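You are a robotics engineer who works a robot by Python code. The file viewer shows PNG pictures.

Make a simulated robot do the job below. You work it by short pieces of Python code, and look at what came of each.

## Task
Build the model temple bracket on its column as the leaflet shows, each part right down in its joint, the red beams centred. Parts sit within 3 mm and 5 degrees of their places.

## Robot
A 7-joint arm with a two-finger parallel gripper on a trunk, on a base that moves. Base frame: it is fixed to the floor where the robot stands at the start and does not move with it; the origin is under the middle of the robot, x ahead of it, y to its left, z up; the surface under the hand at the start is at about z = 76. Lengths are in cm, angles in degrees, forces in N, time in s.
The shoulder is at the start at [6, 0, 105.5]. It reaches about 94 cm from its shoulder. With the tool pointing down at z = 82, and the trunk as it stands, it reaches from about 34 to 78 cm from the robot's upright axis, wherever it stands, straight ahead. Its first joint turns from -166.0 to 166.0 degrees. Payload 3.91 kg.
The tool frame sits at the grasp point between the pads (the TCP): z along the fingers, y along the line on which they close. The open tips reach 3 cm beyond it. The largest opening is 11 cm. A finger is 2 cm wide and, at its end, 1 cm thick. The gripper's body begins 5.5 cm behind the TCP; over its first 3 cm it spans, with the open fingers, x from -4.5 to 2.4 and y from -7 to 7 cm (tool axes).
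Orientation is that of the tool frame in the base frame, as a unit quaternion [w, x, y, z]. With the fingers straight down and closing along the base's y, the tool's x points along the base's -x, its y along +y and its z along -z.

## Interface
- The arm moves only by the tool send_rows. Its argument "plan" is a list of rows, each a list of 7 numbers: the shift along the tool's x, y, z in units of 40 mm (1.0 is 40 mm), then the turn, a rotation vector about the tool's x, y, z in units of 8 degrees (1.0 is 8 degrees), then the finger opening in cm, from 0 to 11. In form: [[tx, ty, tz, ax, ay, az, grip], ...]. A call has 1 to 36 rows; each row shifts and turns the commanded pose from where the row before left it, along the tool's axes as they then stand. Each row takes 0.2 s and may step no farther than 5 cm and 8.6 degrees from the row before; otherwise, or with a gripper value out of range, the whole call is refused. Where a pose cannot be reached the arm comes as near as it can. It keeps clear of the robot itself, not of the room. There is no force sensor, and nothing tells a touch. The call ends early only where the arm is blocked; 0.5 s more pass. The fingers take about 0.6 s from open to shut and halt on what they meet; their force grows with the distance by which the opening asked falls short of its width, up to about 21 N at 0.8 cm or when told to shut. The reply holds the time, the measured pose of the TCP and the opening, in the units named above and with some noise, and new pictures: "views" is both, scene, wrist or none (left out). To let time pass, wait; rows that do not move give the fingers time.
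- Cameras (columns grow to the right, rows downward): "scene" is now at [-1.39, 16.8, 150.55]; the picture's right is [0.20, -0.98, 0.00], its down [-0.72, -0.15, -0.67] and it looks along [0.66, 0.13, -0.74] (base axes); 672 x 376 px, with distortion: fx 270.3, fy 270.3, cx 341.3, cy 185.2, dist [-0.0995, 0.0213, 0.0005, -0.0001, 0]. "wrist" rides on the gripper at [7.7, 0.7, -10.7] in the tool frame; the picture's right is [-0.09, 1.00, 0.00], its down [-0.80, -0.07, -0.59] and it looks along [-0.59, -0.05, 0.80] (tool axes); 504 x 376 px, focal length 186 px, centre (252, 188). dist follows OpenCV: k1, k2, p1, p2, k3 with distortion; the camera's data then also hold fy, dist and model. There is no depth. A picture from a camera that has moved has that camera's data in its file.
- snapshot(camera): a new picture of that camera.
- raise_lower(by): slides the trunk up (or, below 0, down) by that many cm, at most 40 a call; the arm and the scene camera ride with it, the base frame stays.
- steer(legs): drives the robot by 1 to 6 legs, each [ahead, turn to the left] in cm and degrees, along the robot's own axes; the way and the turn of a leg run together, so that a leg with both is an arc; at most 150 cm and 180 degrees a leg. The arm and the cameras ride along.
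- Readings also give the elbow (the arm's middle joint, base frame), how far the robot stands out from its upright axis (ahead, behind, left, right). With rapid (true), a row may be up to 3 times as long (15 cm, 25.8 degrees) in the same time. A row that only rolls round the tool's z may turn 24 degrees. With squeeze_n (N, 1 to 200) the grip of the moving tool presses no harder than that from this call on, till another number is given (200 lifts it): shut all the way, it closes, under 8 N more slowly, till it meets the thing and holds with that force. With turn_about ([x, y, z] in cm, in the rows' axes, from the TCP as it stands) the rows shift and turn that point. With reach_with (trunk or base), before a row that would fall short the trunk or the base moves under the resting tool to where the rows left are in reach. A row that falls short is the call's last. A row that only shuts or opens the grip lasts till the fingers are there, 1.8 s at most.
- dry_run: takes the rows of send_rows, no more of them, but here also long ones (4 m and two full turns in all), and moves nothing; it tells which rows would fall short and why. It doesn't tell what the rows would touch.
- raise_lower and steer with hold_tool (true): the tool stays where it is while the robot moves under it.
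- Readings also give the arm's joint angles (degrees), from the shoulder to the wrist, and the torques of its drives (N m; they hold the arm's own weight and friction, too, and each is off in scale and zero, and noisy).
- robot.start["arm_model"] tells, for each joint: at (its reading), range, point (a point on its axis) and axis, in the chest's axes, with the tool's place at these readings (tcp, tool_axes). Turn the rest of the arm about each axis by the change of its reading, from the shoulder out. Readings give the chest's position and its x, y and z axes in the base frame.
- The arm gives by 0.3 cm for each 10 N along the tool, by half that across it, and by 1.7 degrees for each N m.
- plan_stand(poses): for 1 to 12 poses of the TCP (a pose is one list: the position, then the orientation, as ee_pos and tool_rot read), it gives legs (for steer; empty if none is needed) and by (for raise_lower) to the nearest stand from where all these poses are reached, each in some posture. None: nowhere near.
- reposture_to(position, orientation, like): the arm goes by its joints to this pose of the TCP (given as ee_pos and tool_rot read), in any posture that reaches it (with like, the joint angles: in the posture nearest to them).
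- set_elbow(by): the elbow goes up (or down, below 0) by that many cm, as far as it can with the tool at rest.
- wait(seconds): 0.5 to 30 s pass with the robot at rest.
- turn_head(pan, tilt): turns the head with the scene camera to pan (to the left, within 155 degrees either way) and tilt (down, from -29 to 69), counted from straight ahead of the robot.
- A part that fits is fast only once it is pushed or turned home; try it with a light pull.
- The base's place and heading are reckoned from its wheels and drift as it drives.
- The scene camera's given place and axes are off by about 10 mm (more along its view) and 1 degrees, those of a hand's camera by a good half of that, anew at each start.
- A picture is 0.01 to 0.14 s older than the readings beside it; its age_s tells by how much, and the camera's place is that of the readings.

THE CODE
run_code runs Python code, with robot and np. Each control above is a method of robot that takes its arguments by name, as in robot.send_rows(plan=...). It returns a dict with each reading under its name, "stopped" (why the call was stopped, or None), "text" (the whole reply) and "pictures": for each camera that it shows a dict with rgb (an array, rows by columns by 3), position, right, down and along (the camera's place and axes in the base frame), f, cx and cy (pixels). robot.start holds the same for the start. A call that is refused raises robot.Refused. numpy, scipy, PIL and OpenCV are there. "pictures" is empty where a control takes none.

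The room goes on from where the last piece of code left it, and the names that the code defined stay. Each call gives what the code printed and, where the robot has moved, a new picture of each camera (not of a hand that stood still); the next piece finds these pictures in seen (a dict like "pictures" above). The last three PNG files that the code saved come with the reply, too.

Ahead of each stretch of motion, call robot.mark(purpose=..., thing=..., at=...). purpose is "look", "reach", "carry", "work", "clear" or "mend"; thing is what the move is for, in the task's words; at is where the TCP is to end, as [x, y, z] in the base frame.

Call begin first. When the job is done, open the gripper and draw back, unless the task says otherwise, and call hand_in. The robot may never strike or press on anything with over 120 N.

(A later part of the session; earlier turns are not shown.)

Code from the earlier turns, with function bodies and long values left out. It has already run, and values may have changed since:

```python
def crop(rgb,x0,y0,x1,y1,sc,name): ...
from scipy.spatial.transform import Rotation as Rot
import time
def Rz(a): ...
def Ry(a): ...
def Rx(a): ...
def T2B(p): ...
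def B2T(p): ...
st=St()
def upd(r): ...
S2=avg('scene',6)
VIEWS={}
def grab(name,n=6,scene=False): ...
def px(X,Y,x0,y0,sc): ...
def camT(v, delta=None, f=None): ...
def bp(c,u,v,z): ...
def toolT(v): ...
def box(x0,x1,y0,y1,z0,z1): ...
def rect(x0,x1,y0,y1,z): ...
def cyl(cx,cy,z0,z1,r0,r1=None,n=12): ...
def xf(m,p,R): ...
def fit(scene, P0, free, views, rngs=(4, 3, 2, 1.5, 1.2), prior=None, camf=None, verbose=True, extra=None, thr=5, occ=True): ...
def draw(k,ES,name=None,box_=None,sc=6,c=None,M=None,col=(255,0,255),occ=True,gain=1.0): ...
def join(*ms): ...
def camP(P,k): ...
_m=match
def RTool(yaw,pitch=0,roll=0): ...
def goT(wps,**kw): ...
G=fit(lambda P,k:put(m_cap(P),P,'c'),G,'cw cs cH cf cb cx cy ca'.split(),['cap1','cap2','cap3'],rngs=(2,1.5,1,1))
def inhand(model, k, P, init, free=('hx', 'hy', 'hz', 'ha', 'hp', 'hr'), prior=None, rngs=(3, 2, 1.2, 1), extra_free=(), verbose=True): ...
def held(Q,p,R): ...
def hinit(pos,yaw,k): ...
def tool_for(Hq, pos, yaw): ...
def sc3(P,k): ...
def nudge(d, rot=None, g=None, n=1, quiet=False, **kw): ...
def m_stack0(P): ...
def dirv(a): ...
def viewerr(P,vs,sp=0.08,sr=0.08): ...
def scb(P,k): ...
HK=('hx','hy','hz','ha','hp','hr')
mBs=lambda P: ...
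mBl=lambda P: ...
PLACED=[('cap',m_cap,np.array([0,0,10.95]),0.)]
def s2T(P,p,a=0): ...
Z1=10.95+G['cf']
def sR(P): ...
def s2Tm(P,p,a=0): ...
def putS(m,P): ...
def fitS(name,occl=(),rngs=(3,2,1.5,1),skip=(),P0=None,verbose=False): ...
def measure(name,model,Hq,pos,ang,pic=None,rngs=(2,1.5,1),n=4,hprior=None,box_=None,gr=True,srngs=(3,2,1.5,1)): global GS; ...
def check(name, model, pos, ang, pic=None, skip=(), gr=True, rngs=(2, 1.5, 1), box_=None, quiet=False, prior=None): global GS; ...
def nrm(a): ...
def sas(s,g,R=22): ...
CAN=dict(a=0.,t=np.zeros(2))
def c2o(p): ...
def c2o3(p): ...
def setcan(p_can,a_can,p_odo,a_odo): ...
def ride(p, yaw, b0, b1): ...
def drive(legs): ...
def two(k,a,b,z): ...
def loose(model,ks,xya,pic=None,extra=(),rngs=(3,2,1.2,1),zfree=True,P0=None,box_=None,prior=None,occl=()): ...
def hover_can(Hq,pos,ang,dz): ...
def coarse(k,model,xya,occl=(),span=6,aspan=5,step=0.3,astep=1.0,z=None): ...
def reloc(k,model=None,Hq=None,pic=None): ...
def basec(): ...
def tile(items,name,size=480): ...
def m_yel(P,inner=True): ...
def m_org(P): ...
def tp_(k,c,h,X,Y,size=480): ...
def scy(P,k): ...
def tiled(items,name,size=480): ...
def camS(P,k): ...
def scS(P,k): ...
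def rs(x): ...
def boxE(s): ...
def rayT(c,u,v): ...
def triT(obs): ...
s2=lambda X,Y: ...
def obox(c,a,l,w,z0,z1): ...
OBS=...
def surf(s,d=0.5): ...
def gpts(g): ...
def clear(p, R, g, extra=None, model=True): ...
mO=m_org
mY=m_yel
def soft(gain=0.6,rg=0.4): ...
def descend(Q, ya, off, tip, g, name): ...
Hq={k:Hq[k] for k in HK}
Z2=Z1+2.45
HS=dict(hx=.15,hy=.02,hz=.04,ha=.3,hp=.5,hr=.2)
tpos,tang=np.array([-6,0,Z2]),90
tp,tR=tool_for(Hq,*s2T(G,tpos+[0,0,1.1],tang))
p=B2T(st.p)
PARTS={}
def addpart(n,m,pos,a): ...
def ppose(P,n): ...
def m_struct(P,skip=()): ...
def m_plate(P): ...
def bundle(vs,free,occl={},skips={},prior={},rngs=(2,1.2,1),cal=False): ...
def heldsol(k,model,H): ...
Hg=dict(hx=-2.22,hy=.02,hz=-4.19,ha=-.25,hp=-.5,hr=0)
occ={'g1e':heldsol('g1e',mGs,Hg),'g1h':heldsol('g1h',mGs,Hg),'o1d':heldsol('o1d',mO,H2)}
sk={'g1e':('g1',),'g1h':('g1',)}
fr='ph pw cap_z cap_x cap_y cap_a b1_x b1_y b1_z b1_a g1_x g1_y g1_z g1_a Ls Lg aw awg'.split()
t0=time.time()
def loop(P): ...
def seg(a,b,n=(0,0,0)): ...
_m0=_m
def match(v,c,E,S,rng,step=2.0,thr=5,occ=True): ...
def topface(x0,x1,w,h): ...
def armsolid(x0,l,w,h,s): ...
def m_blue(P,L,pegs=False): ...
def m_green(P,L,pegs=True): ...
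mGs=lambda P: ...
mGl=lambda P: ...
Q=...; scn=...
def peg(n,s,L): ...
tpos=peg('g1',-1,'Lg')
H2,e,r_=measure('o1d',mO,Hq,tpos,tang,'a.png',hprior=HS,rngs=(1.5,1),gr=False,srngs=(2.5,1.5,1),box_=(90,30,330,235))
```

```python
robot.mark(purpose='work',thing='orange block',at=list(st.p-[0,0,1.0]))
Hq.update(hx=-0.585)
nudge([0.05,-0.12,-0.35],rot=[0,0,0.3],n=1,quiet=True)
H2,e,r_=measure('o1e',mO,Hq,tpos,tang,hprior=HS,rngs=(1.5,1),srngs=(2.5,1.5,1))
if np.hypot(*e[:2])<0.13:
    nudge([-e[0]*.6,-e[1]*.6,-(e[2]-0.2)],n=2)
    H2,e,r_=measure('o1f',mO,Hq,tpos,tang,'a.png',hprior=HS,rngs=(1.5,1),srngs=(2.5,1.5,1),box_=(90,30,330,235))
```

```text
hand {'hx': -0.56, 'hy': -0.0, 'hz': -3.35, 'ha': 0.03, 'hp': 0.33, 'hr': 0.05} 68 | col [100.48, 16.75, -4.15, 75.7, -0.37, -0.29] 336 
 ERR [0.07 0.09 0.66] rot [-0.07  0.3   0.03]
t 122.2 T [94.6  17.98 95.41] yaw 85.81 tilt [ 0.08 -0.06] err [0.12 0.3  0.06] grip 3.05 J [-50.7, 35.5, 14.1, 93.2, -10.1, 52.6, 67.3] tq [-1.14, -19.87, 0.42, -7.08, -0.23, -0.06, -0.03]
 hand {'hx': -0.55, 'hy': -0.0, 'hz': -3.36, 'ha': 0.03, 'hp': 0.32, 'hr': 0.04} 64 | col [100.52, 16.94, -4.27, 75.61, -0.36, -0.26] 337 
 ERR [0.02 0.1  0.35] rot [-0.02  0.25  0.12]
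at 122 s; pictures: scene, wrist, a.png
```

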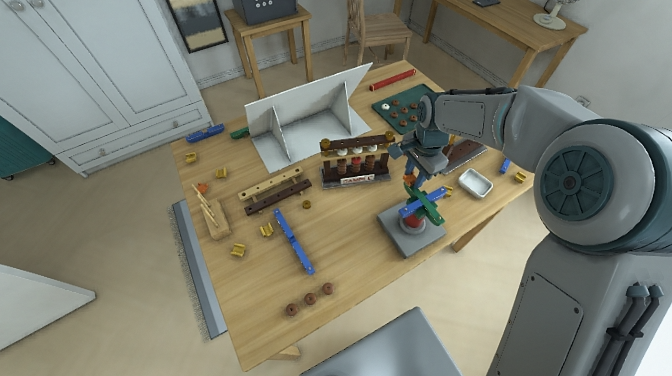

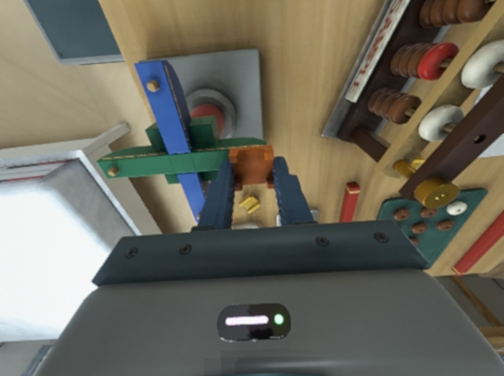

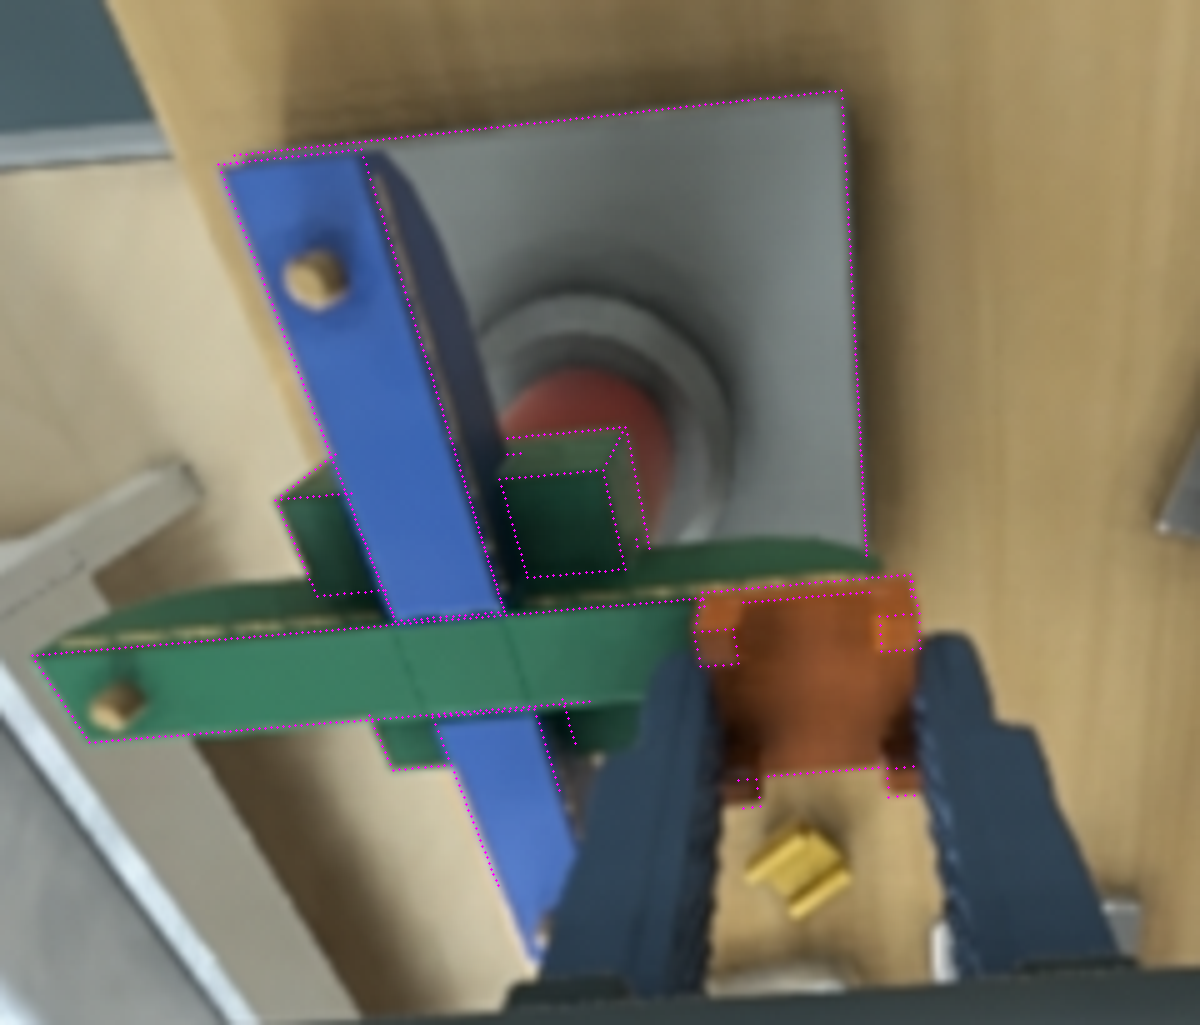

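```python
nudge([0,-0.06,-0.25],n=1)
H2,e,r_=measure('o1g',mO,Hq,tpos,tang,'a.png',hprior=HS,rngs=(1.5,1),srngs=(2.5,1.5,1),box_=(90,30,330,235))
def tiltof(k,n,occl=(),S=None):
    S=S or GS; fr=[n+x for x in('_x','_y','_z','_a','_r','_p')]
    def sp(P,kk): a=putS(xf(PARTS[n](P),*ppose(P,n)),P); return a[0],a[1]+list(occl)+SO
    SO=putS(m_struct(S,(n,)),S)[1]
    Q=fit(sp,S,fr,[k],rngs=(3,2,1),prior=dict(zip(fr,(.1,.1,.1,1,2,2))),verbose=False)
    print('  ',n,{f[-1]:(round(Q[f]-S[f],2),round(float(fit.sd[f]),2)) for f in fr})
tiltof('o1g','g1',heldsol('o1g',mO,H2))
```

```text
t 122.7 T [94.5  17.85 95.18] yaw 85.85 tilt [-0.08 -0.  ] err [0.02 0.22 0.08] grip 3.05 J [-50.8, 35.6, 14.0, 93.5, -10.2, 52.2, 67.5] tq [-0.92, -19.42, 0.38, -6.83, -0.2, -0.04, -0.04]
 hand {'hx': -0.59, 'hy': -0.0, 'hz': -3.34, 'ha': 0.01, 'hp': 0.26, 'hr': 0.05} 64 | col [100.42, 16.95, -4.08, 75.61, -0.39, -0.15] 331 
 ERR [ 0.01 -0.06  0.11] rot [ 0.13  0.3  -0.05]
   g1 {'x': (-0.03, 0.08), 'y': (0.05, 0.06), 'z': (-0.0, 0.08), 'a': (0.33, 0.63), 'r': (-0.48, 1.49), 'p': (0.15, 1.02)}
at 123 s; pictures: scene, wrist, a.png
```

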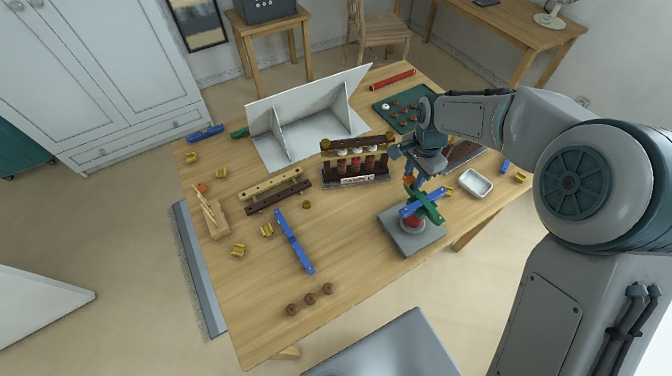

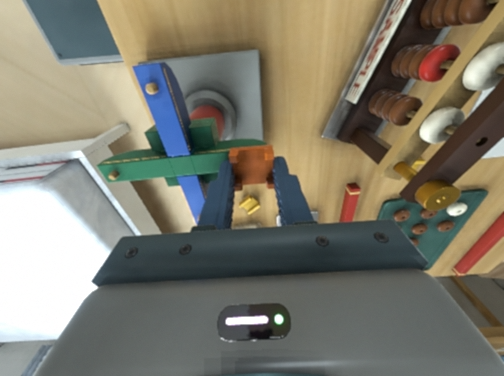

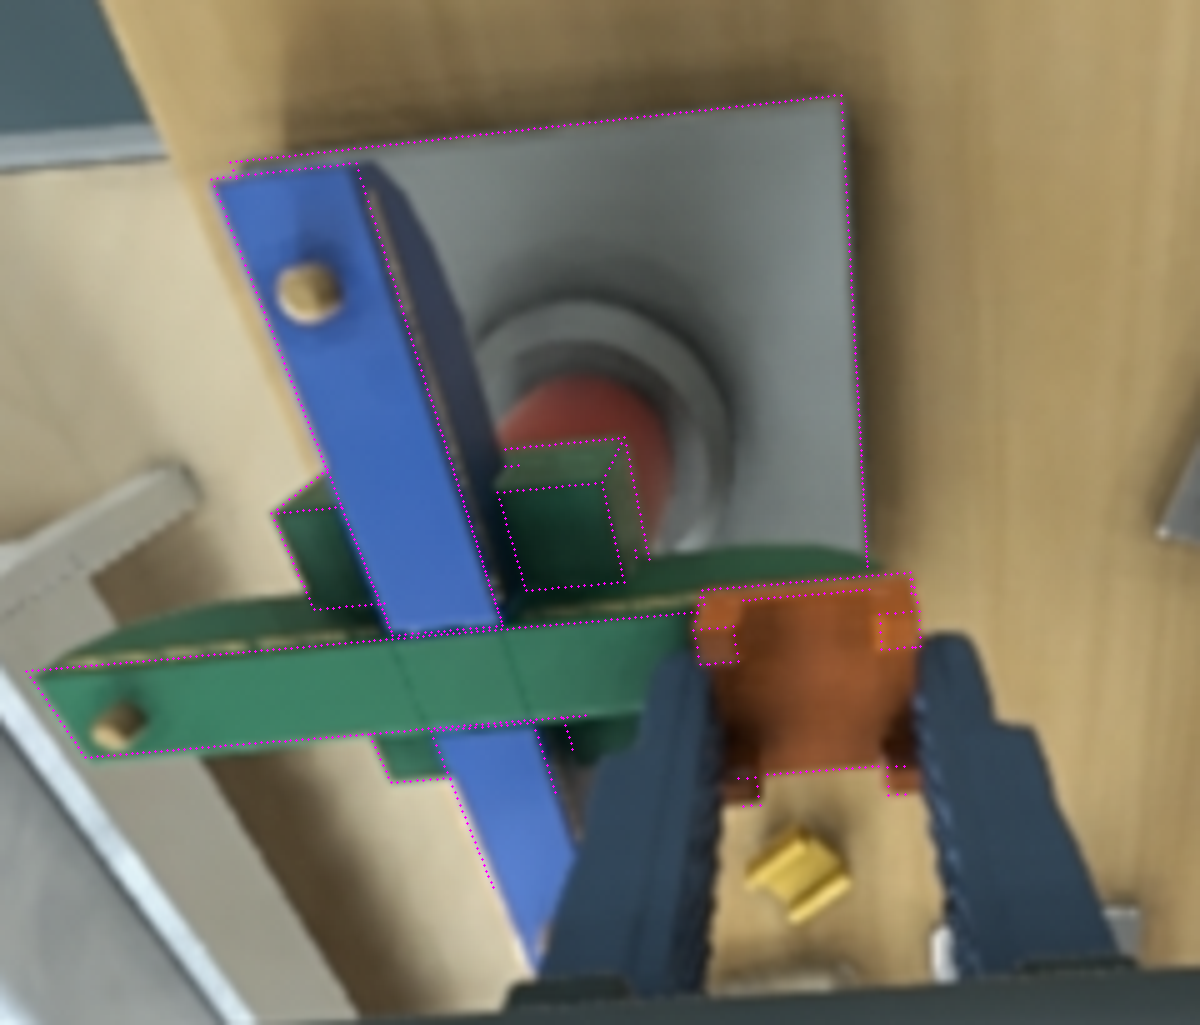

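```python
def check(name,model,pos,ang,pic=None,gr=True,rngs=(2,1.5,1),box_=None,prior=None):
    global GS
    if gr: grab(name,n=6)
    occ=putS(xf(model(G),np.array(pos,float),Rz(ang)),G)[1]
    S=fitS(name,occ,rngs=(2.5,1.5,1)); GS=S; VIEWS[name]['S']=S; SO=putS(m_struct(S),S)
    def sp(Q,k):
        a=putS(xf(model(Q),np.array(pos)+[Q['ex'],Q['ey'],Q['ez']],Rx(Q['er'])@Ry(Q['ep'])@Rz(ang+Q['ea'])),Q); return a[0],a[1]+SO[1]
    EK='ex ey ez ea er ep'.split()
    Q=fit(sp,dict(S,**{k:0. for k in EK}),EK,[name],rngs=rngs,prior=prior or dict(ex=.15,ey=.15,ez=.3,ea=3,er=1,ep=1),verbose=False)
    print(' col',[round(S[k],2) for k in('px','py','pa','zt','sr','sp')],'SITS',{k:(round(Q[k],2),round(float(fit.sd[k]),2)) for k in EK},len(fit.M[name]['ei']))
    if pic: draw(name,join(sp(Q,name),SO),pic,box_ or (110,0,400,235),5 if box_ is None else int(min(1400/(box_[2]-box_[0]),1150/(box_[3]-box_[1]))))
    return Q
def release(thing,g,up=4.5):
    robot.mark(purpose='clear',thing=thing,at=list(st.p+[0,0,up]))
    r=robot.send_rows(plan=[[0,0,0,0,0,0,g]]); upd(r); st.g=g
    goT([(B2T(st.p)+[0,0,up],None,g)],vmax=2.5,quiet=True)
release('orange block',4.4)
Q=check('o1h',mO,tpos,tang,'a.png',box_=(110,30,330,200))
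y3=c2o([94.6,34.9,0]); x=coarse('o1a',mY(G),(y3[0],y3[1],0),span=1,aspan=88,step=.2,astep=4)
Q3=loose(mY,['o1a','o1c'],x,rngs=(1.5,1,1),zfree=False,pic='b.png')
def o2c(p): return np.r_[Rz(-CAN['a'])[:2,:2]@(np.array(p[:2])-CAN['t']),p[2]-CAN['a']]
Y3=o2c([Q3['ox'],Q3['oy'],Q3['oa']]); print(Y3)
addpart('o1',mO,tpos,0)
for ya in Y3[2]+np.array([0,180]):
    print(round(ya),[clear(np.r_[Y3[:2],z],RTool(ya),4.6) for z in(79.1,83,87,91)])
y6=c2o([65,30,0]); x=coarse('o1c',mY(G),(y6[0],y6[1],0),span=2,aspan=88,step=.2,astep=4)
Q6=loose(mY,['o1a','o1c'],x,rngs=(1.5,1,1),zfree=False,pic='c.png'); Y6=o2c([Q6['ox'],Q6['oy'],Q6['oa']]); print(Y6)
```

```text
col [100.59, 16.84, -4.03, 75.76, -0.37, -0.22] SITS {'ex': (0.03, 0.02), 'ey': (-0.09, 0.04), 'ez': (-0.08, 0.1), 'ea': (-0.6, 0.58), 'er': (-0.68, 0.83), 'ep': (0.23, 0.78)} 82
coarse [10.64 97.84 35.08 36.  ]
ox=97.807(0.01) oy=35.011(0.01) oa=34.941(0.35)
   {'o1a': (100, 0.81), 'o1c': (135, 0.28)}
[94.76310528 35.03257593 36.34131041]
36 [{'tray': 2.6, 'fbase': 3.5, 'rod1': 4.4}, {'tray': 3.6, 'fbase': 4.4, 'rod1': 4.7}, {}, {}]
216 [{'tray': 2.6, 'fbase': 3.5, 'rod1': 4.1, 'rod1t': 4.8, 'model': 4.9}, {'tray': 3.6, 'fbase': 4.4, 'rod1': 4.4, 'rod1t': 4.8, 'model': 4.9}, {'rod1t': 4.8, 'model': 4.9}, {}]
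coarse [  9.24  68.53  30.91 -16.  ]
ox=68.528(0.02) oy=30.851(0.01) oa=-11.655(0.52)
   {'o1a': (62, 0.66), 'o1c': (72, 0.43)}
[ 65.59464893  30.15779971 -10.25503282]
at 125 s; pictures: scene, wrist, a.png, b.png, c.png
```

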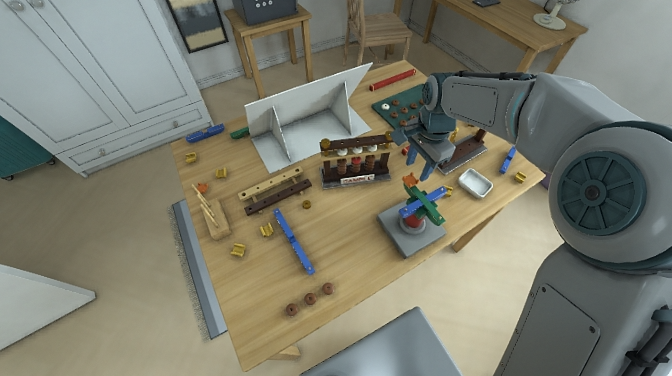

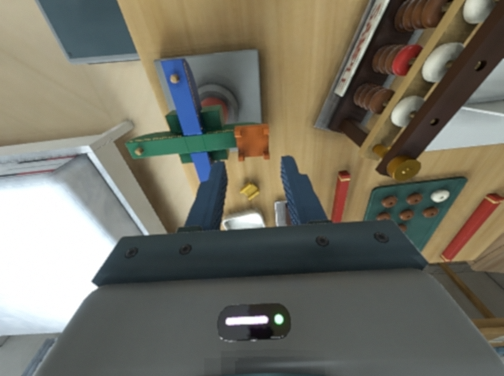

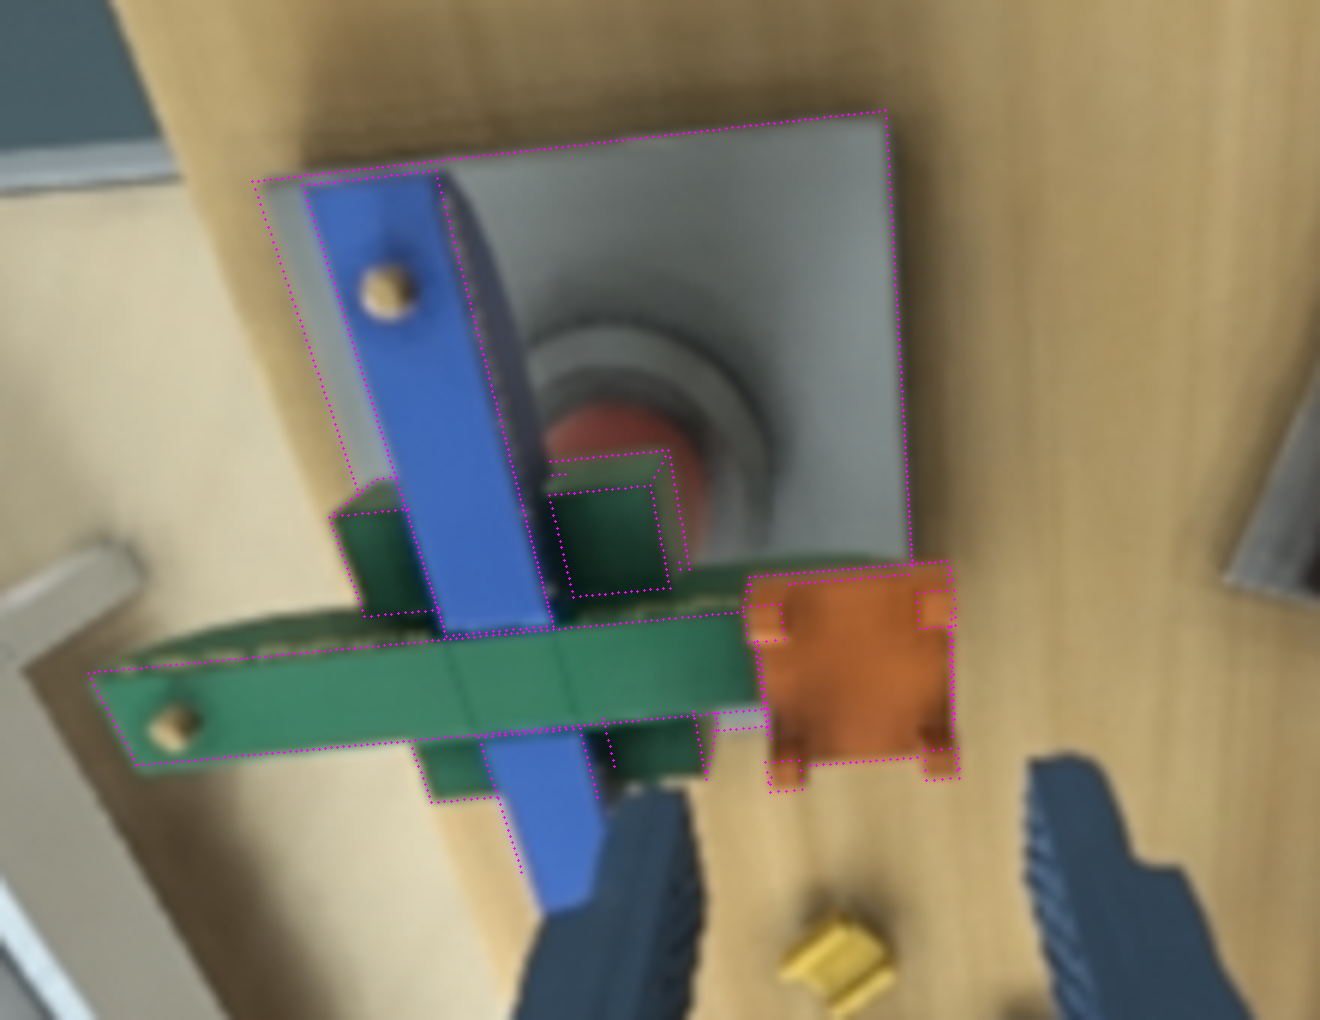

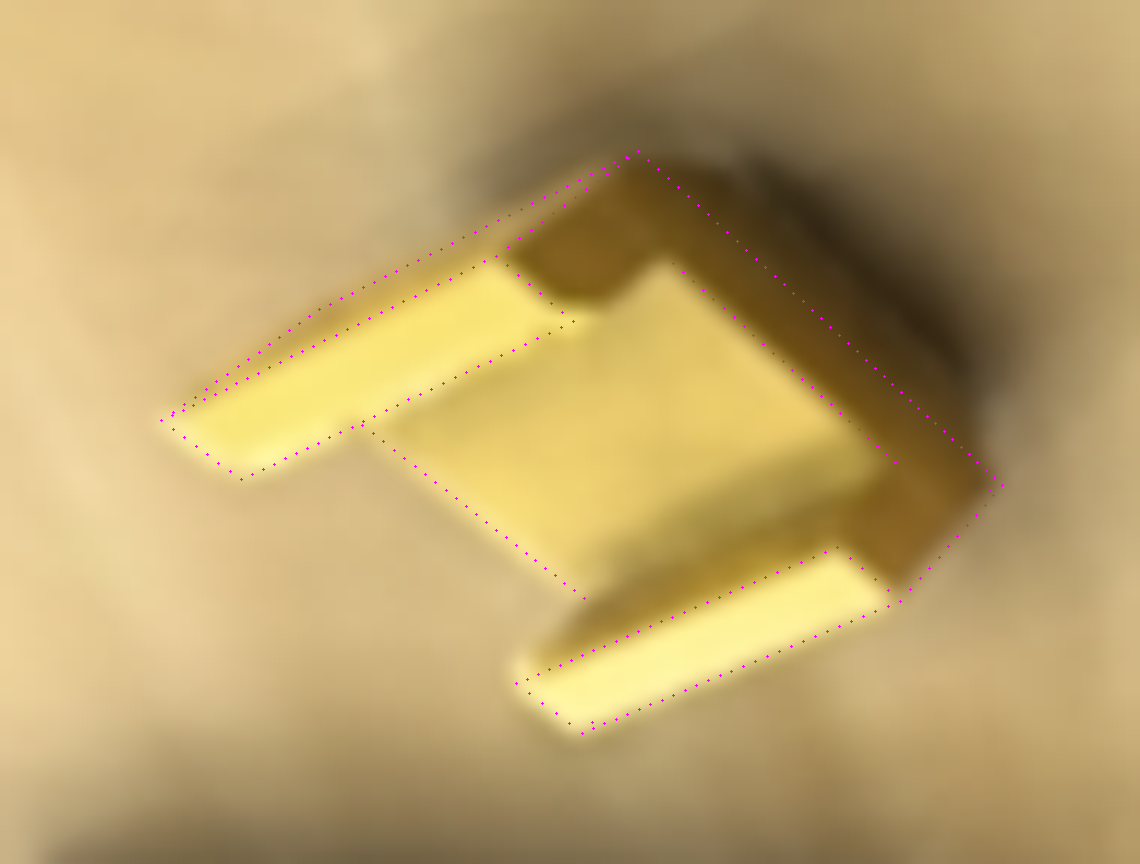

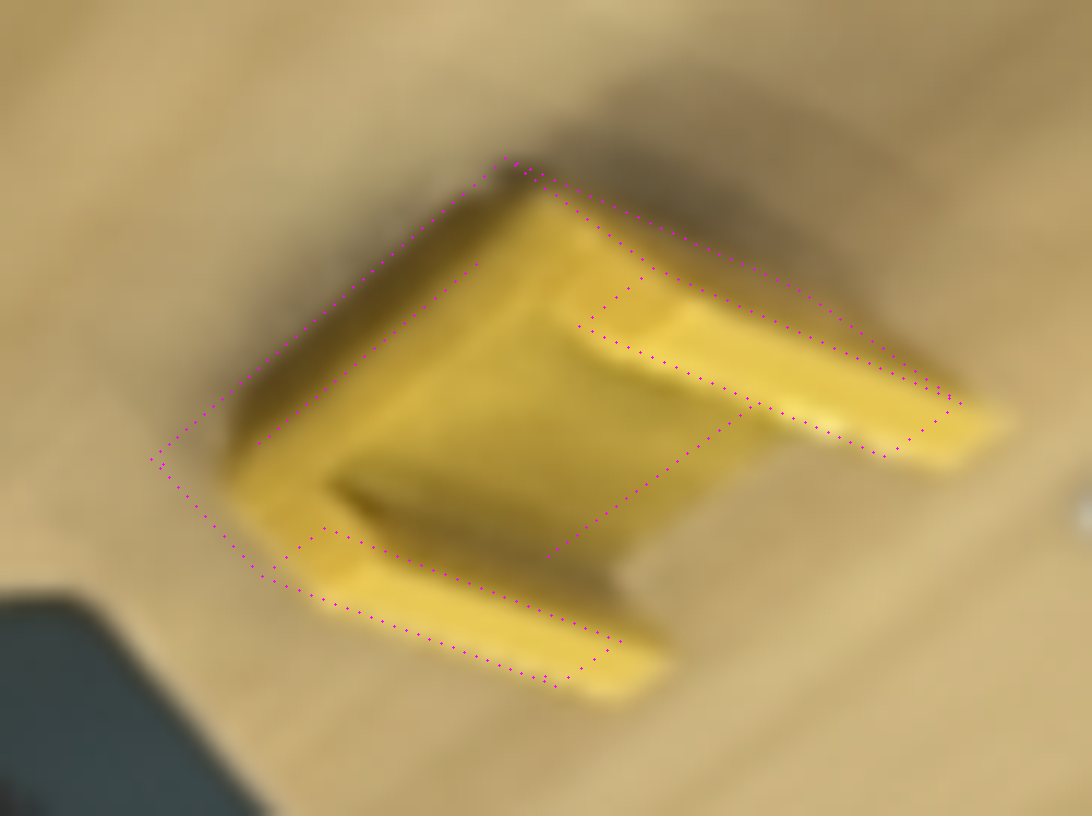

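```python
G.update(wx=0.,wy=0.,wa=0.)
def upT(P): return np.array([P['wx'],P['wy'],0]),Rz(P['wa'])
_sc={}
def m_parts(P,skip=()): return join(*[xf(m(P),*ppose(P,n)) for n,m in PARTS.items() if n not in skip])
def m_struct(P,skip=()): return join(m_plate(P),xf(m_parts(P,skip),*upT(P)))
def fitS(name,occl=(),rngs=(3,2,1.5,1),skip=(),P0=None,verbose=False):
    P0=dict(P0 or G,sr=0.,sp=0.); pl=m_plate(P0); up=m_parts(P0,skip)
    def s_str(P,k):
        a=putS(join(pl,xf((up[0],[]),*upT(P))),P); return a[0],LazyS(P,pl,up,occl)
    return fit(s_str,P0,'px py pa zt sr sp wx wy wa'.split(),[name],rngs=rngs,prior=dict(zt=.15,sr=.25,sp=.25,wx=.03,wy=.03,wa=.6),verbose=verbose)
class LazyS:
    def __init__(s,P,pl,up,occl): s.a=(P,pl,up,occl)
    def __iter__(s):
        P,pl,up,occl=s.a; return iter(putS(join(pl,xf(up,*upT(P))),P)[1]+list(occl))
    def __len__(s): return 1
def tgtpose(S,pos,ang):
    p,R=upT(S); return s2Tm(S,p+R@np.array(pos,float),ang+S['wa'])
def measure(name,model,Hq,pos,ang,pic=None,rngs=(1.5,1),n=4,hprior=None,box_=None,gr=True,srngs=(2.5,1.5,1)):
    global GS
    if gr: grab(name,n=n)
    v=VIEWS[name]; p,R=toolT(v)
    Q=dict(G,**Hq)
    def s_part(Q,k): return xf(model(Q),*held(Q,p,R))
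    Q=fit(s_part,Q,list(HK),[name],rngs=rngs,prior=hprior or HS,verbose=False)
    n1=len(fit.M[name]['ei']); part=s_part(Q,name)
    S=fitS(name,part[1],srngs); GS=S; v['S']=S; v['occ']=part[1]; v['parts']=list(PARTS)
    H={k:Q[k] for k in HK}
    q,Qr=held(H,p,R); tp,tR=tgtpose(S,pos,ang)
    e=q-tp; r=np.degrees(Rot.from_matrix(Qr@tR.T).as_rotvec())
    print(' hand',[round(x,2) for k,x in H.items()],n1,'| col',[round(S[k],2) for k in('px','py','pa','zt','sr','sp','wx','wy','wa')],len(fit.M[name]['ei']),'\n   ERR',e.round(2),'rot',r.round(2),'tq',st.r['joint torques'][:4])
    if pic: draw(name,join(part,putS(m_struct(S),S)),pic,box_ or (110,0,400,235),5 if box_ is None else int(min(1400/(box_[2]-box_[0]),1150/(box_[3]-box_[1]))))
    return H,e,r
def check(name,model,pos,ang,pic=None,gr=True,rngs=(2,1.5,1),box_=None,prior=None):
    global GS
    if gr: grab(name,n=6)
    occ=putS(xf(model(G),np.array(pos,float),Rz(ang)),G)[1]
    S=fitS(name,occ,rngs=(2.5,1.5,1)); GS=S; VIEWS[name]['S']=S; SO=putS(m_struct(S),S)
    def sp(Q,k):
        a=putS(xf(xf(model(Q),np.array(pos)+[Q['ex'],Q['ey'],Q['ez']],Rx(Q['er'])@Ry(Q['ep'])@Rz(ang+Q['ea'])),*upT(Q)),Q); return a[0],a[1]+SO[1]
    EK='ex ey ez ea er ep'.split()
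    Q=fit(sp,dict(S,**{k:0. for k in EK}),EK,[name],rngs=rngs,prior=prior or dict(ex=.15,ey=.15,ez=.3,ea=3,er=1,ep=1),verbose=False)
    print(' col',[round(S[k],2) for k in('px','py','pa','zt','sr','sp','wx','wy','wa')],'SITS',{k:(round(Q[k],2),round(float(fit.sd[k]),2)) for k in EK},len(fit.M[name]['ei']))
    if pic: draw(name,join(sp(Q,name),SO),pic,box_ or (110,0,400,235),5 if box_ is None else int(min(1400/(box_[2]-box_[0]),1150/(box_[3]-box_[1]))))
    return Q
def pick_small(thing,name,model,o,ya,via,off=0.2,tip=0.45,span=1.0,g=4.8):
    gp=np.array([o[0],o[1],G['zt']+tip+2.95])+off*dirv(ya)
    robot.mark(purpose='reach',thing=thing,at=list(T2B(gp)))
    r=goT(via+[(gp+[0,0,9],ya,g),(gp+[0,0,4.5],None,None)],blend=4)
    assert not r['stopped']
    grab(name+'a')
    x=coarse(name+'a',model(G),(o[0],o[1],ya),span=span,aspan=8,step=.1 if span<=1 else .2,astep=2)
    Q=loose(model,[name+'a'],x,rngs=(1.5,1,1),zfree=True,pic='a.png')
    return Q
def take_small(name,model,Q,off=0.2,tip=0.45):
    descend(Q,Q['oa'],off,tip,4.4,name+'c')
    Hq,scn=inhand(model,name+'c',G,hinit([Q['ox'],Q['oy'],G['zt']],0,name+'c'),prior=dict(hx=.3,hy=.05,hz=.1,ha=.5,hp=.3,hr=.3),rngs=(2.5,1.5,1))
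    draw(name+'c',scn(Hq,name+'c'),'b.png',(215,130,295,210),10)
    Hq={k:Hq[k] for k in HK}; Hq.update(hy=0.01,ha=0.,hp=0,hr=0); return Hq
soft()
o=c2o(Y3); p=B2T(st.p)
Q=pick_small('yellow block','y3',mY,o,o[2],[([o[0]-1,o[1]-2,98],50,4.8)])
if abs(Q['ox']-o[0])<.5 and abs(Q['oy']-o[1])<.5: Hq=take_small('y3',mY,Q)
```

```text
t 127.2 T [97.86 34.88 83.78] yaw 34.75 tilt [ 0.04 -0.39] err [-0.11 -0.24  0.18] grip 4.88 J [-45.9, 57.0, 0.4, 71.5, -0.1, 51.8, 96.2] tq [-0.32, -25.24, -0.46, -6.65, -0.17, -0.09, -0.08]
coarse [10.07 97.81 34.81 34.94]
ox=97.848(0.03) oy=34.771(0.02) oa=35.523(0.57) oz=75.649(0.09)
   {'y3a': (100, 0.33)}
t 129.7 T [97.97 35.16 78.89] yaw 35.54 tilt [0.17 0.09] err [-0.04  0.27 -0.21] grip 3.04 J [-45.0, 61.7, 1.8, 70.6, -2.3, 47.7, 96.6] tq [-0.5, -24.87, -0.38, -6.68, -0.18, 0.05, -0.02]
hx=-0.459(0.03) hy=-0.030(0.02) hz=-3.174(0.06) ha=-0.165(0.39) hp=0.155(0.29) hr=0.024(0.29)
   {'y3c': (99, 0.5)}
at 130 s; pictures: scene, wrist, a.png, b.png
```

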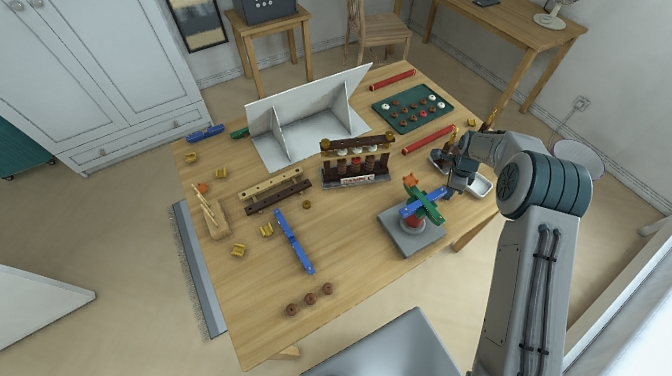

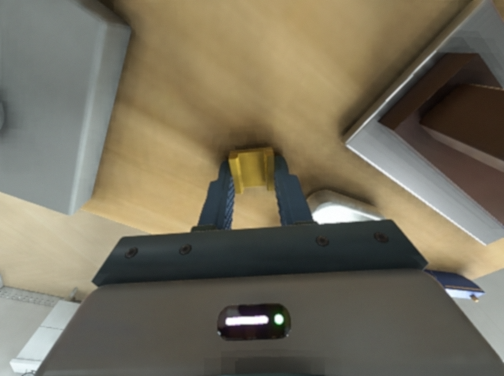

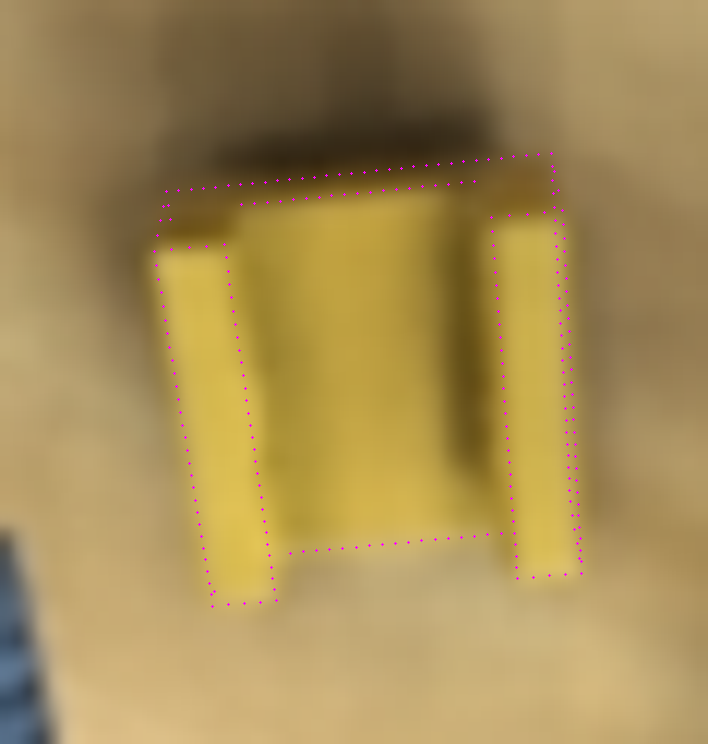

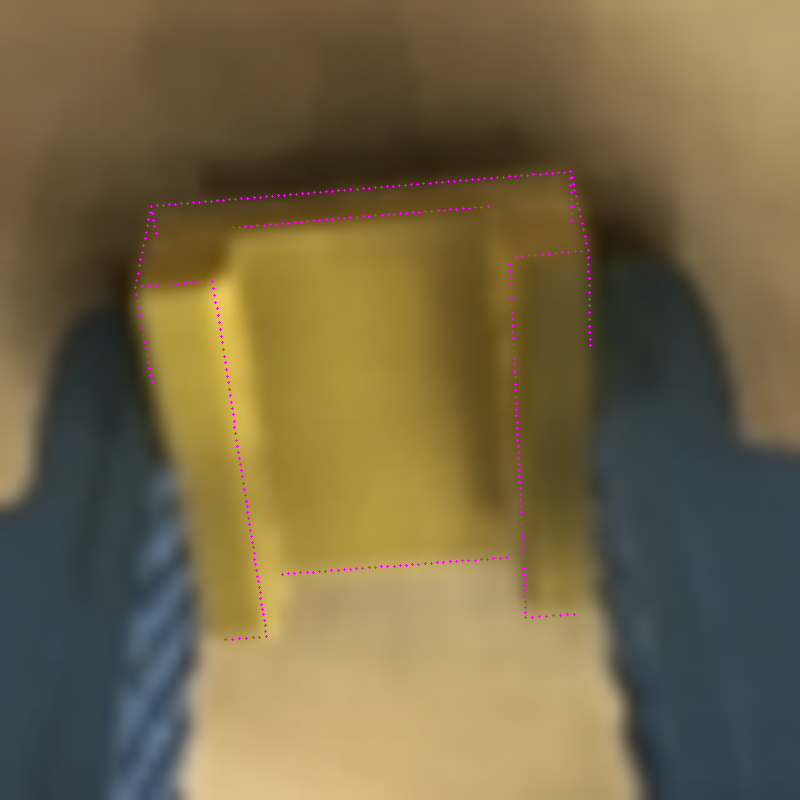

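```python
def upd_struct():
    G.update({k:GS[k] for k in('wx','wy','wa')})
def hover_pose(Hq,pos,ang,dz):
    p,R=upT(G); q,a=s2T(G,p+R@np.array(pos,float)+[0,0,dz],ang+G['wa']); return tool_for(Hq,q,a)
def lower_small(thing,name,model,Hq,tpos,tang,e,r_,tol=0.13):
    robot.mark(purpose='work',thing=thing,at=list(st.p-[0,0,e[2]]))
    i=0
    while True:
        lat=np.hypot(*e[:2])
        if e[2]>0.9 or (lat>tol and e[2]>0.55):
            nudge([-e[0]*.9,-e[1]*.9,-(e[2]-0.75) if e[2]>0.85 else 0],rot=[0,0,-r_[2]*.7],n=1,quiet=True)
        elif e[2]>0.24:
            nudge([-e[0]*.6,-e[1]*.6,-(e[2]-0.12)],n=2 if e[2]>.45 else 1,quiet=True)
        else: return True
        i+=1
        H2,e,r_=measure('%s%d'%(name,i),model,Hq,tpos,tang)
        if i>=5 or abs(H2['hz']-Hq['hz'])>0.15 or abs(H2['hp'])>2 or abs(GS['sr'])>.8 or abs(GS['sp'])>.8: print('CHECK'); return False
def carry_small(thing,name,model,Hq,tpos,tang,via,pic='a.png'):
    tp,tR=hover_pose(Hq,tpos,tang,1.15)
    robot.mark(purpose='carry',thing=thing,at=list(T2B(tp-[0,0,1.1])))
    r=goT(via+[(tp+[0,0,4],tR,None),(tp,None,None)],blend=3,vmax=3.5); assert not r['stopped']
    return measure(name,model,Hq,tpos,tang,pic,srngs=(4,2.5,1.5,1))
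G.update(px=100.5,py=16.88,pa=-4.35); upd_struct()
tpos,tang=peg('b1',1,'Ls'),90
p=B2T(st.p)
H2,e,r_=carry_small('yellow block','y3d',mY,Hq,tpos,tang,[(p+[0,0,12],None,None),(p+[1,-2,19],50,None)])
```

```text
Traceback (most recent call last):
  File "code63", line 24, in <module>
    G.update(px=100.5,py=16.88,pa=-4.35); upd_struct()
                                          ~~~~~~~~~~^^
  File "code63", line 3, in upd_struct
    G.update({k:GS[k] for k in('wx','wy','wa')})
                ~~^^^
KeyError: 'wx'
at 130 s; pictures: none, as the robot has not moved
```

```python
G.update(px=100.5,py=16.88,pa=-4.35)
tpos,tang=peg('b1',1,'Ls'),90
p=B2T(st.p)
H2,e,r_=carry_small('yellow block','y3d',mY,Hq,tpos,tang,[(p+[0,0,12],None,None),(p+[1,-2,19],50,None)])
```

```text
t 132.9 T [101.01  23.49  95.92] yaw 85.64 tilt [0.33 0.09] err [-0.    0.25 -0.23] grip 3.04 J [-42.4, 33.3, 13.0, 96.2, -9.3, 51.7, 58.2] tq [-0.66, -19.33, 0.31, -6.79, -0.25, -0.09, -0.04]
 hand [-0.52, 0.01, -3.18, 0.06, -0.11, -0.02] 80 | col [100.53, 16.8, -4.36, 75.71, -0.34, -0.29, 0.01, 0.0, 1.18] 706 
   ERR [0.1  0.26 0.93] rot [ 0.55 -0.07 -1.11] tq [-0.66, -19.33, 0.31, -6.79]
at 133 s; pictures: scene, wrist, a.png
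```

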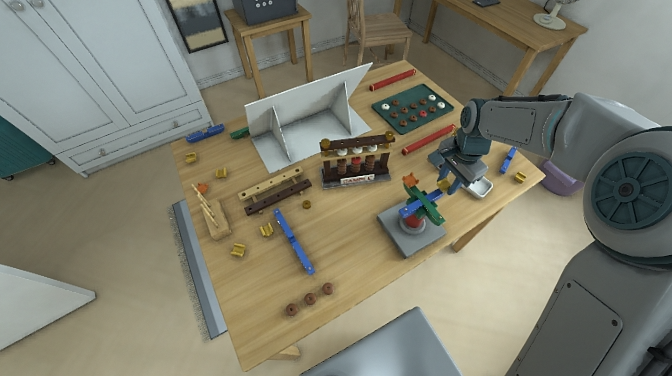

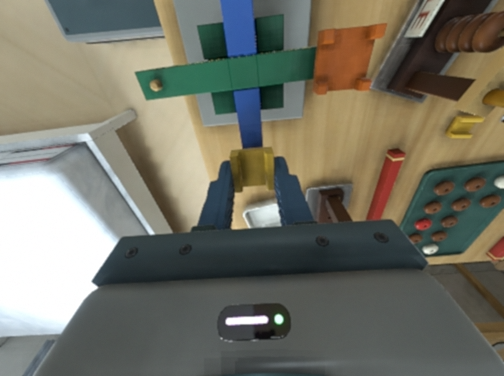

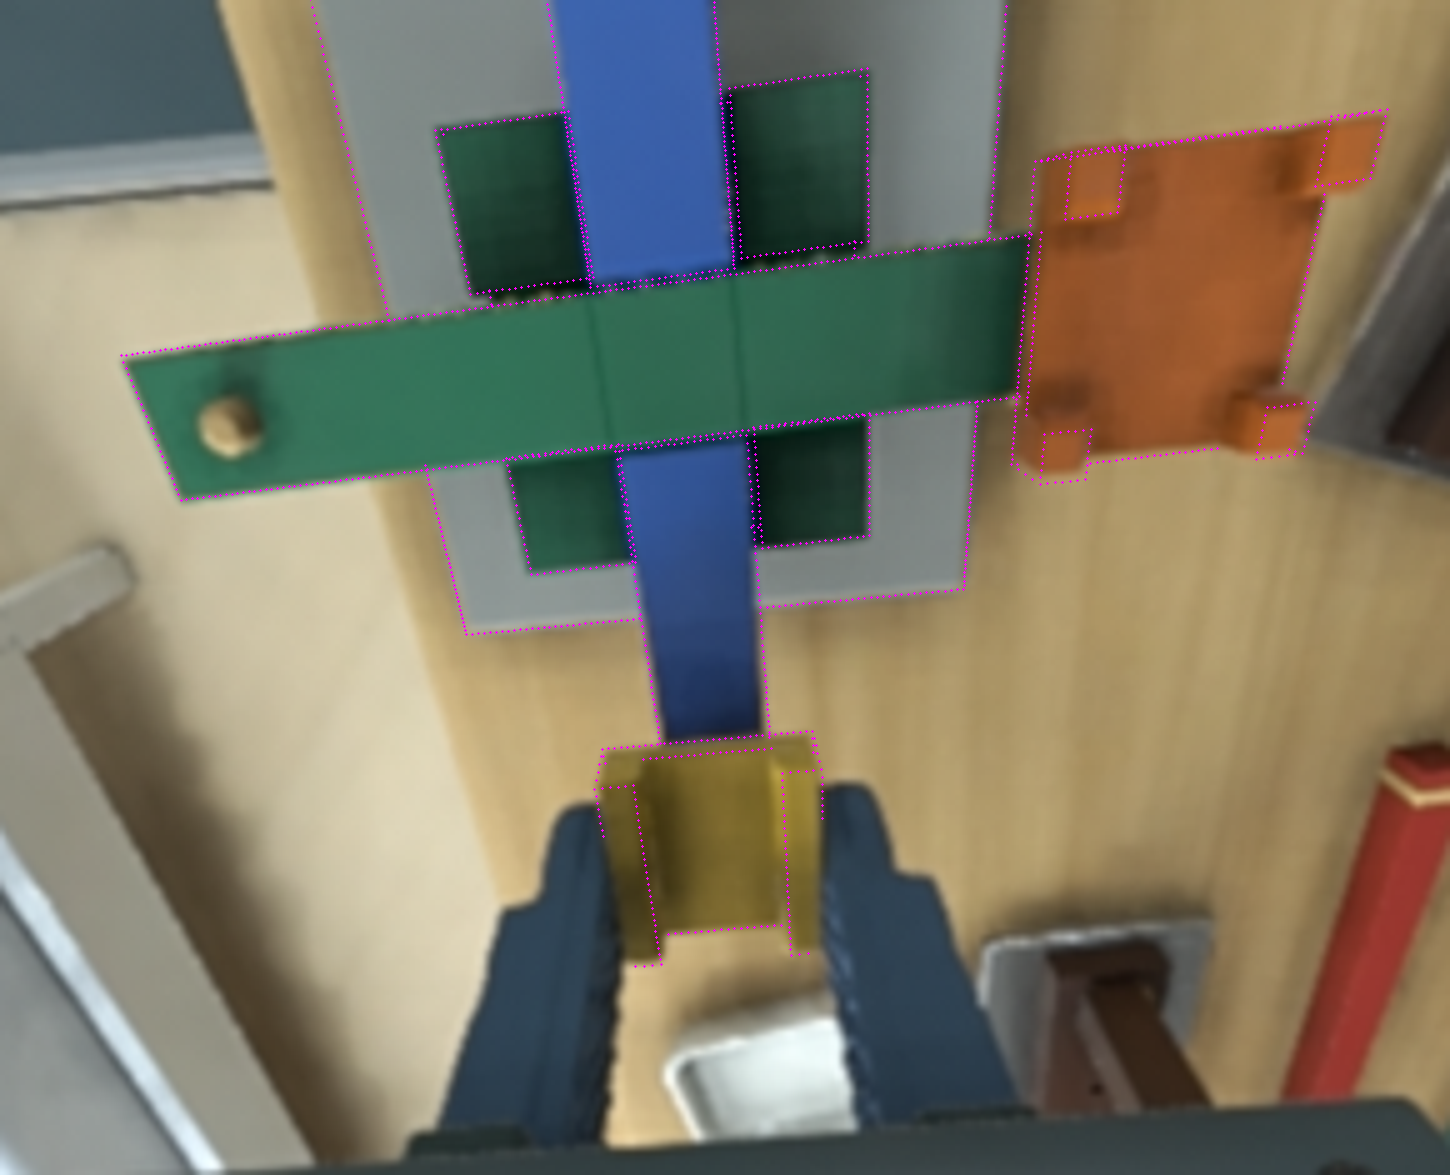

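```python
upd_struct(); Hq['hx']=-0.49
ok=lower_small('yellow block','y3e',mY,Hq,tpos,tang,e,r_)
print(ok)
if ok:
    upd_struct(); release('yellow block',4.4)
    Q=check('y3h',mY,tpos,tang,'a.png')
```

```text
hand [-0.52, 0.01, -3.18, 0.05, -0.12, -0.01] 82 | col [100.52, 16.93, -4.51, 75.6, -0.2, -0.2, 0.01, 0.01, 1.14] 643 
   ERR [0.06 0.03 0.81] rot [ 0.52 -0.11 -0.42] tq [-1.29, -18.51, 0.55, -7.16]
 hand [-0.52, 0.01, -3.18, 0.04, -0.23, -0.01] 88 | col [100.51, 16.86, -4.52, 75.67, -0.16, -0.33, 0.01, 0.01, 0.64] 642 
   ERR [-0.01 -0.13  0.11] rot [ 0.56 -0.06  0.07] tq [-1.17, -19.0, 0.81, -5.62]
True
 col [100.45, 16.81, -4.55, 75.73, -0.08, -0.39, -0.0, 0.03, 0.56] SITS {'ex': (0.02, 0.03), 'ey': (0.05, 0.05), 'ez': (-0.27, 0.11), 'ea': (0.5, 0.68), 'er': (-0.37, 0.85), 'ep': (0.14, 0.91)} 94
at 136 s; pictures: scene, wrist, a.png
```

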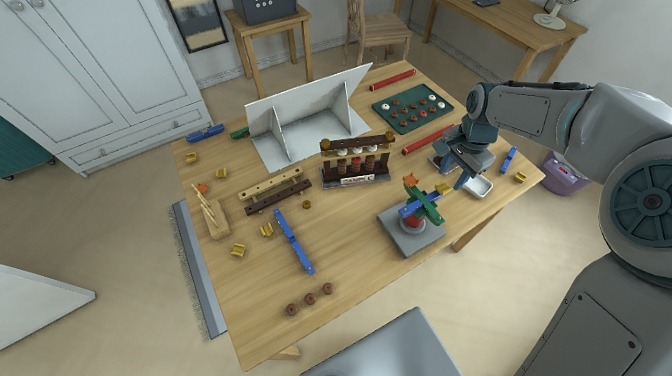

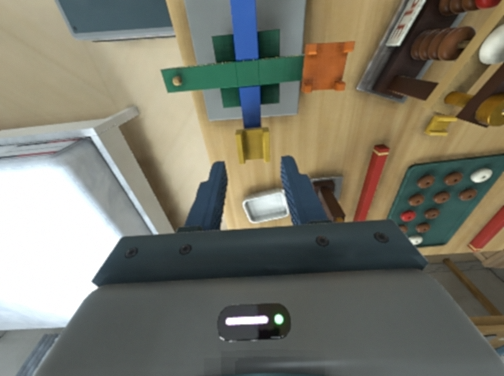

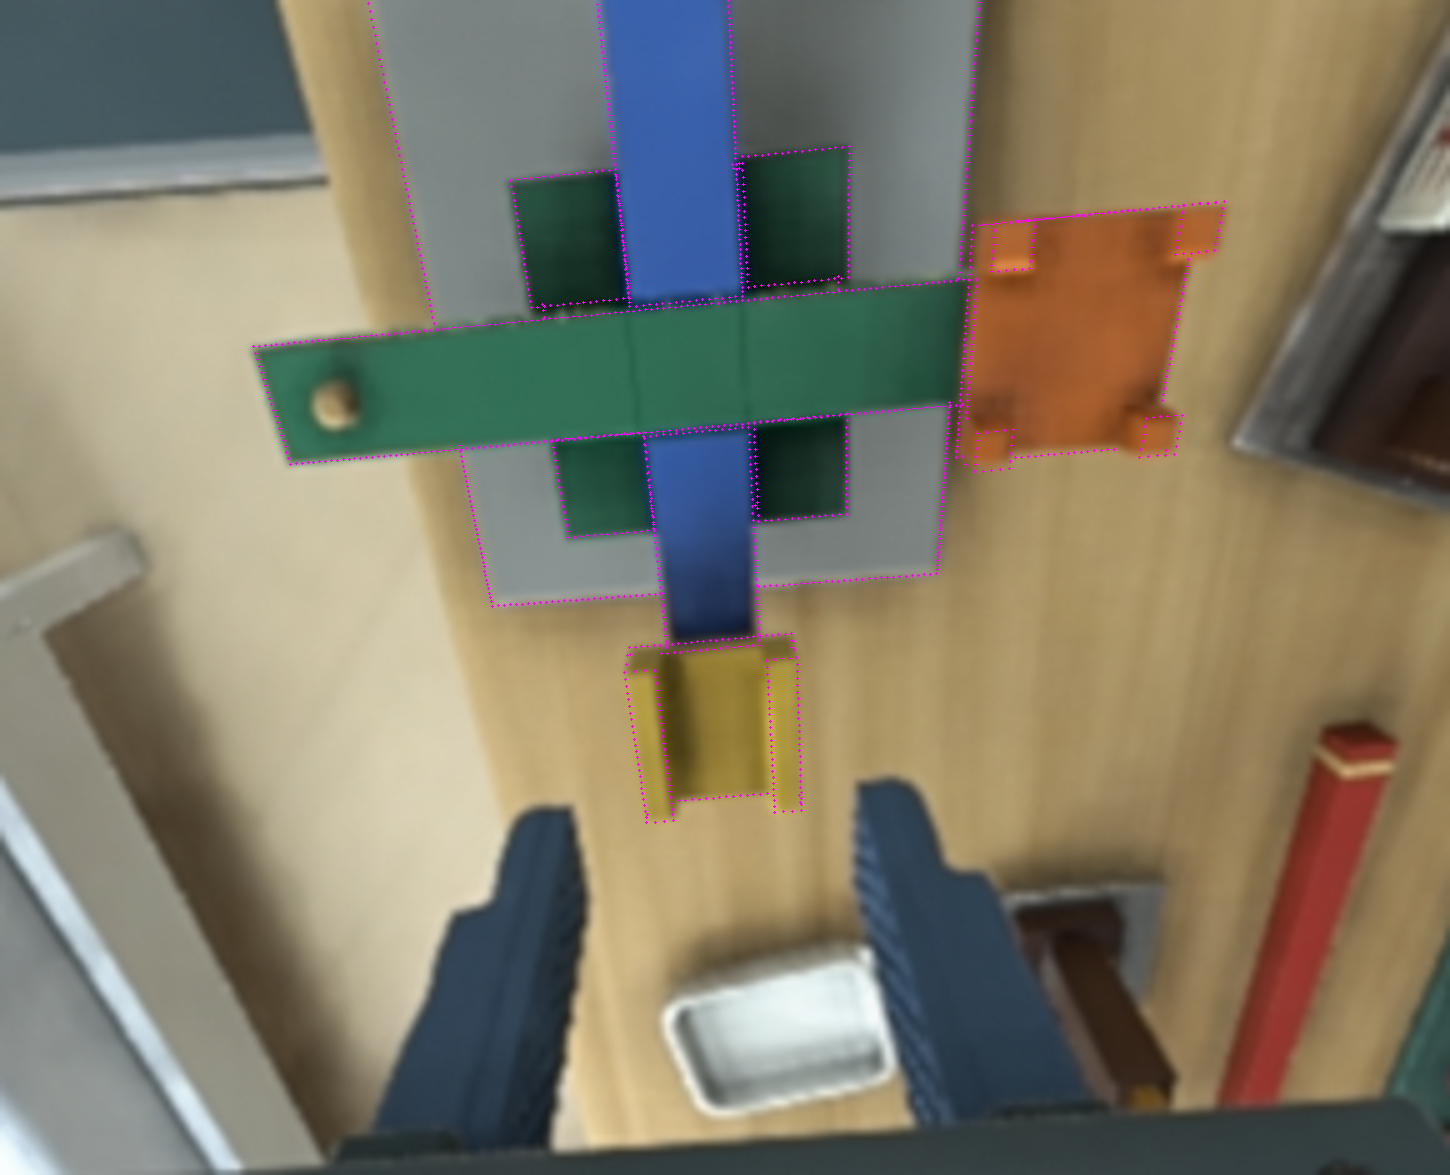

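```python
addpart('y1',mY,tpos,90); upd_struct()
x=coarse('cap2',mY(G),(78.4,-29.9,90),span=1,aspan=88,step=.2,astep=4)
Q2=loose(mY,['cap2','cap1'],x,rngs=(1.5,1,1),zfree=False,pic='c.png'); Y2=np.array([Q2['ox'],Q2['oy'],Q2['oa']])
for ya in Y2[2]+np.array([0,180]):
    print(round(ya),[clear(np.r_[Y2[:2],z],RTool(ya),4.8) for z in(79.1,83,87,91)])
```

```text
coarse [ 10.58  78.2  -29.9   50.  ]
ox=78.253(0.03) oy=-29.925(0.03) oa=47.980(1.14)
   {'cap2': (58, 0.36), 'cap1': (23, 0.49)}
48 [{'rods': 2.2, 'holder': 3.4}, {'rods': 3.7, 'holder': 4.0}, {}, {}]
228 [{'rods': 1.8, 'holder': 3.4}, {'rods': 1.8, 'holder': 4.0}, {'rods': 3.9}, {}]
at 136 s; pictures: c.png
```

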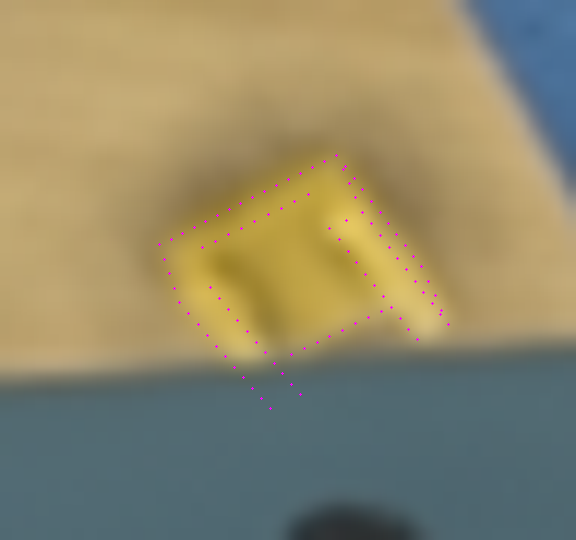

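```python
crop(S2['rgb'],190,170,260,260,11,'a.png')
c=camT(S2)
for uv in((567,571),(552,538)): print(bp(c,*px(*uv,0,0,2.5),78.5).round(1))
draw('S2',(np.array(boxE(OBS['rods'])+boxE(OBS['holder'])),[]),'b.png',(190,170,260,260),11);
```

```text
[ 69.  -32.6  78.5]
[ 63.8 -33.   78.5]
at 136 s; pictures: a.png, b.png
```

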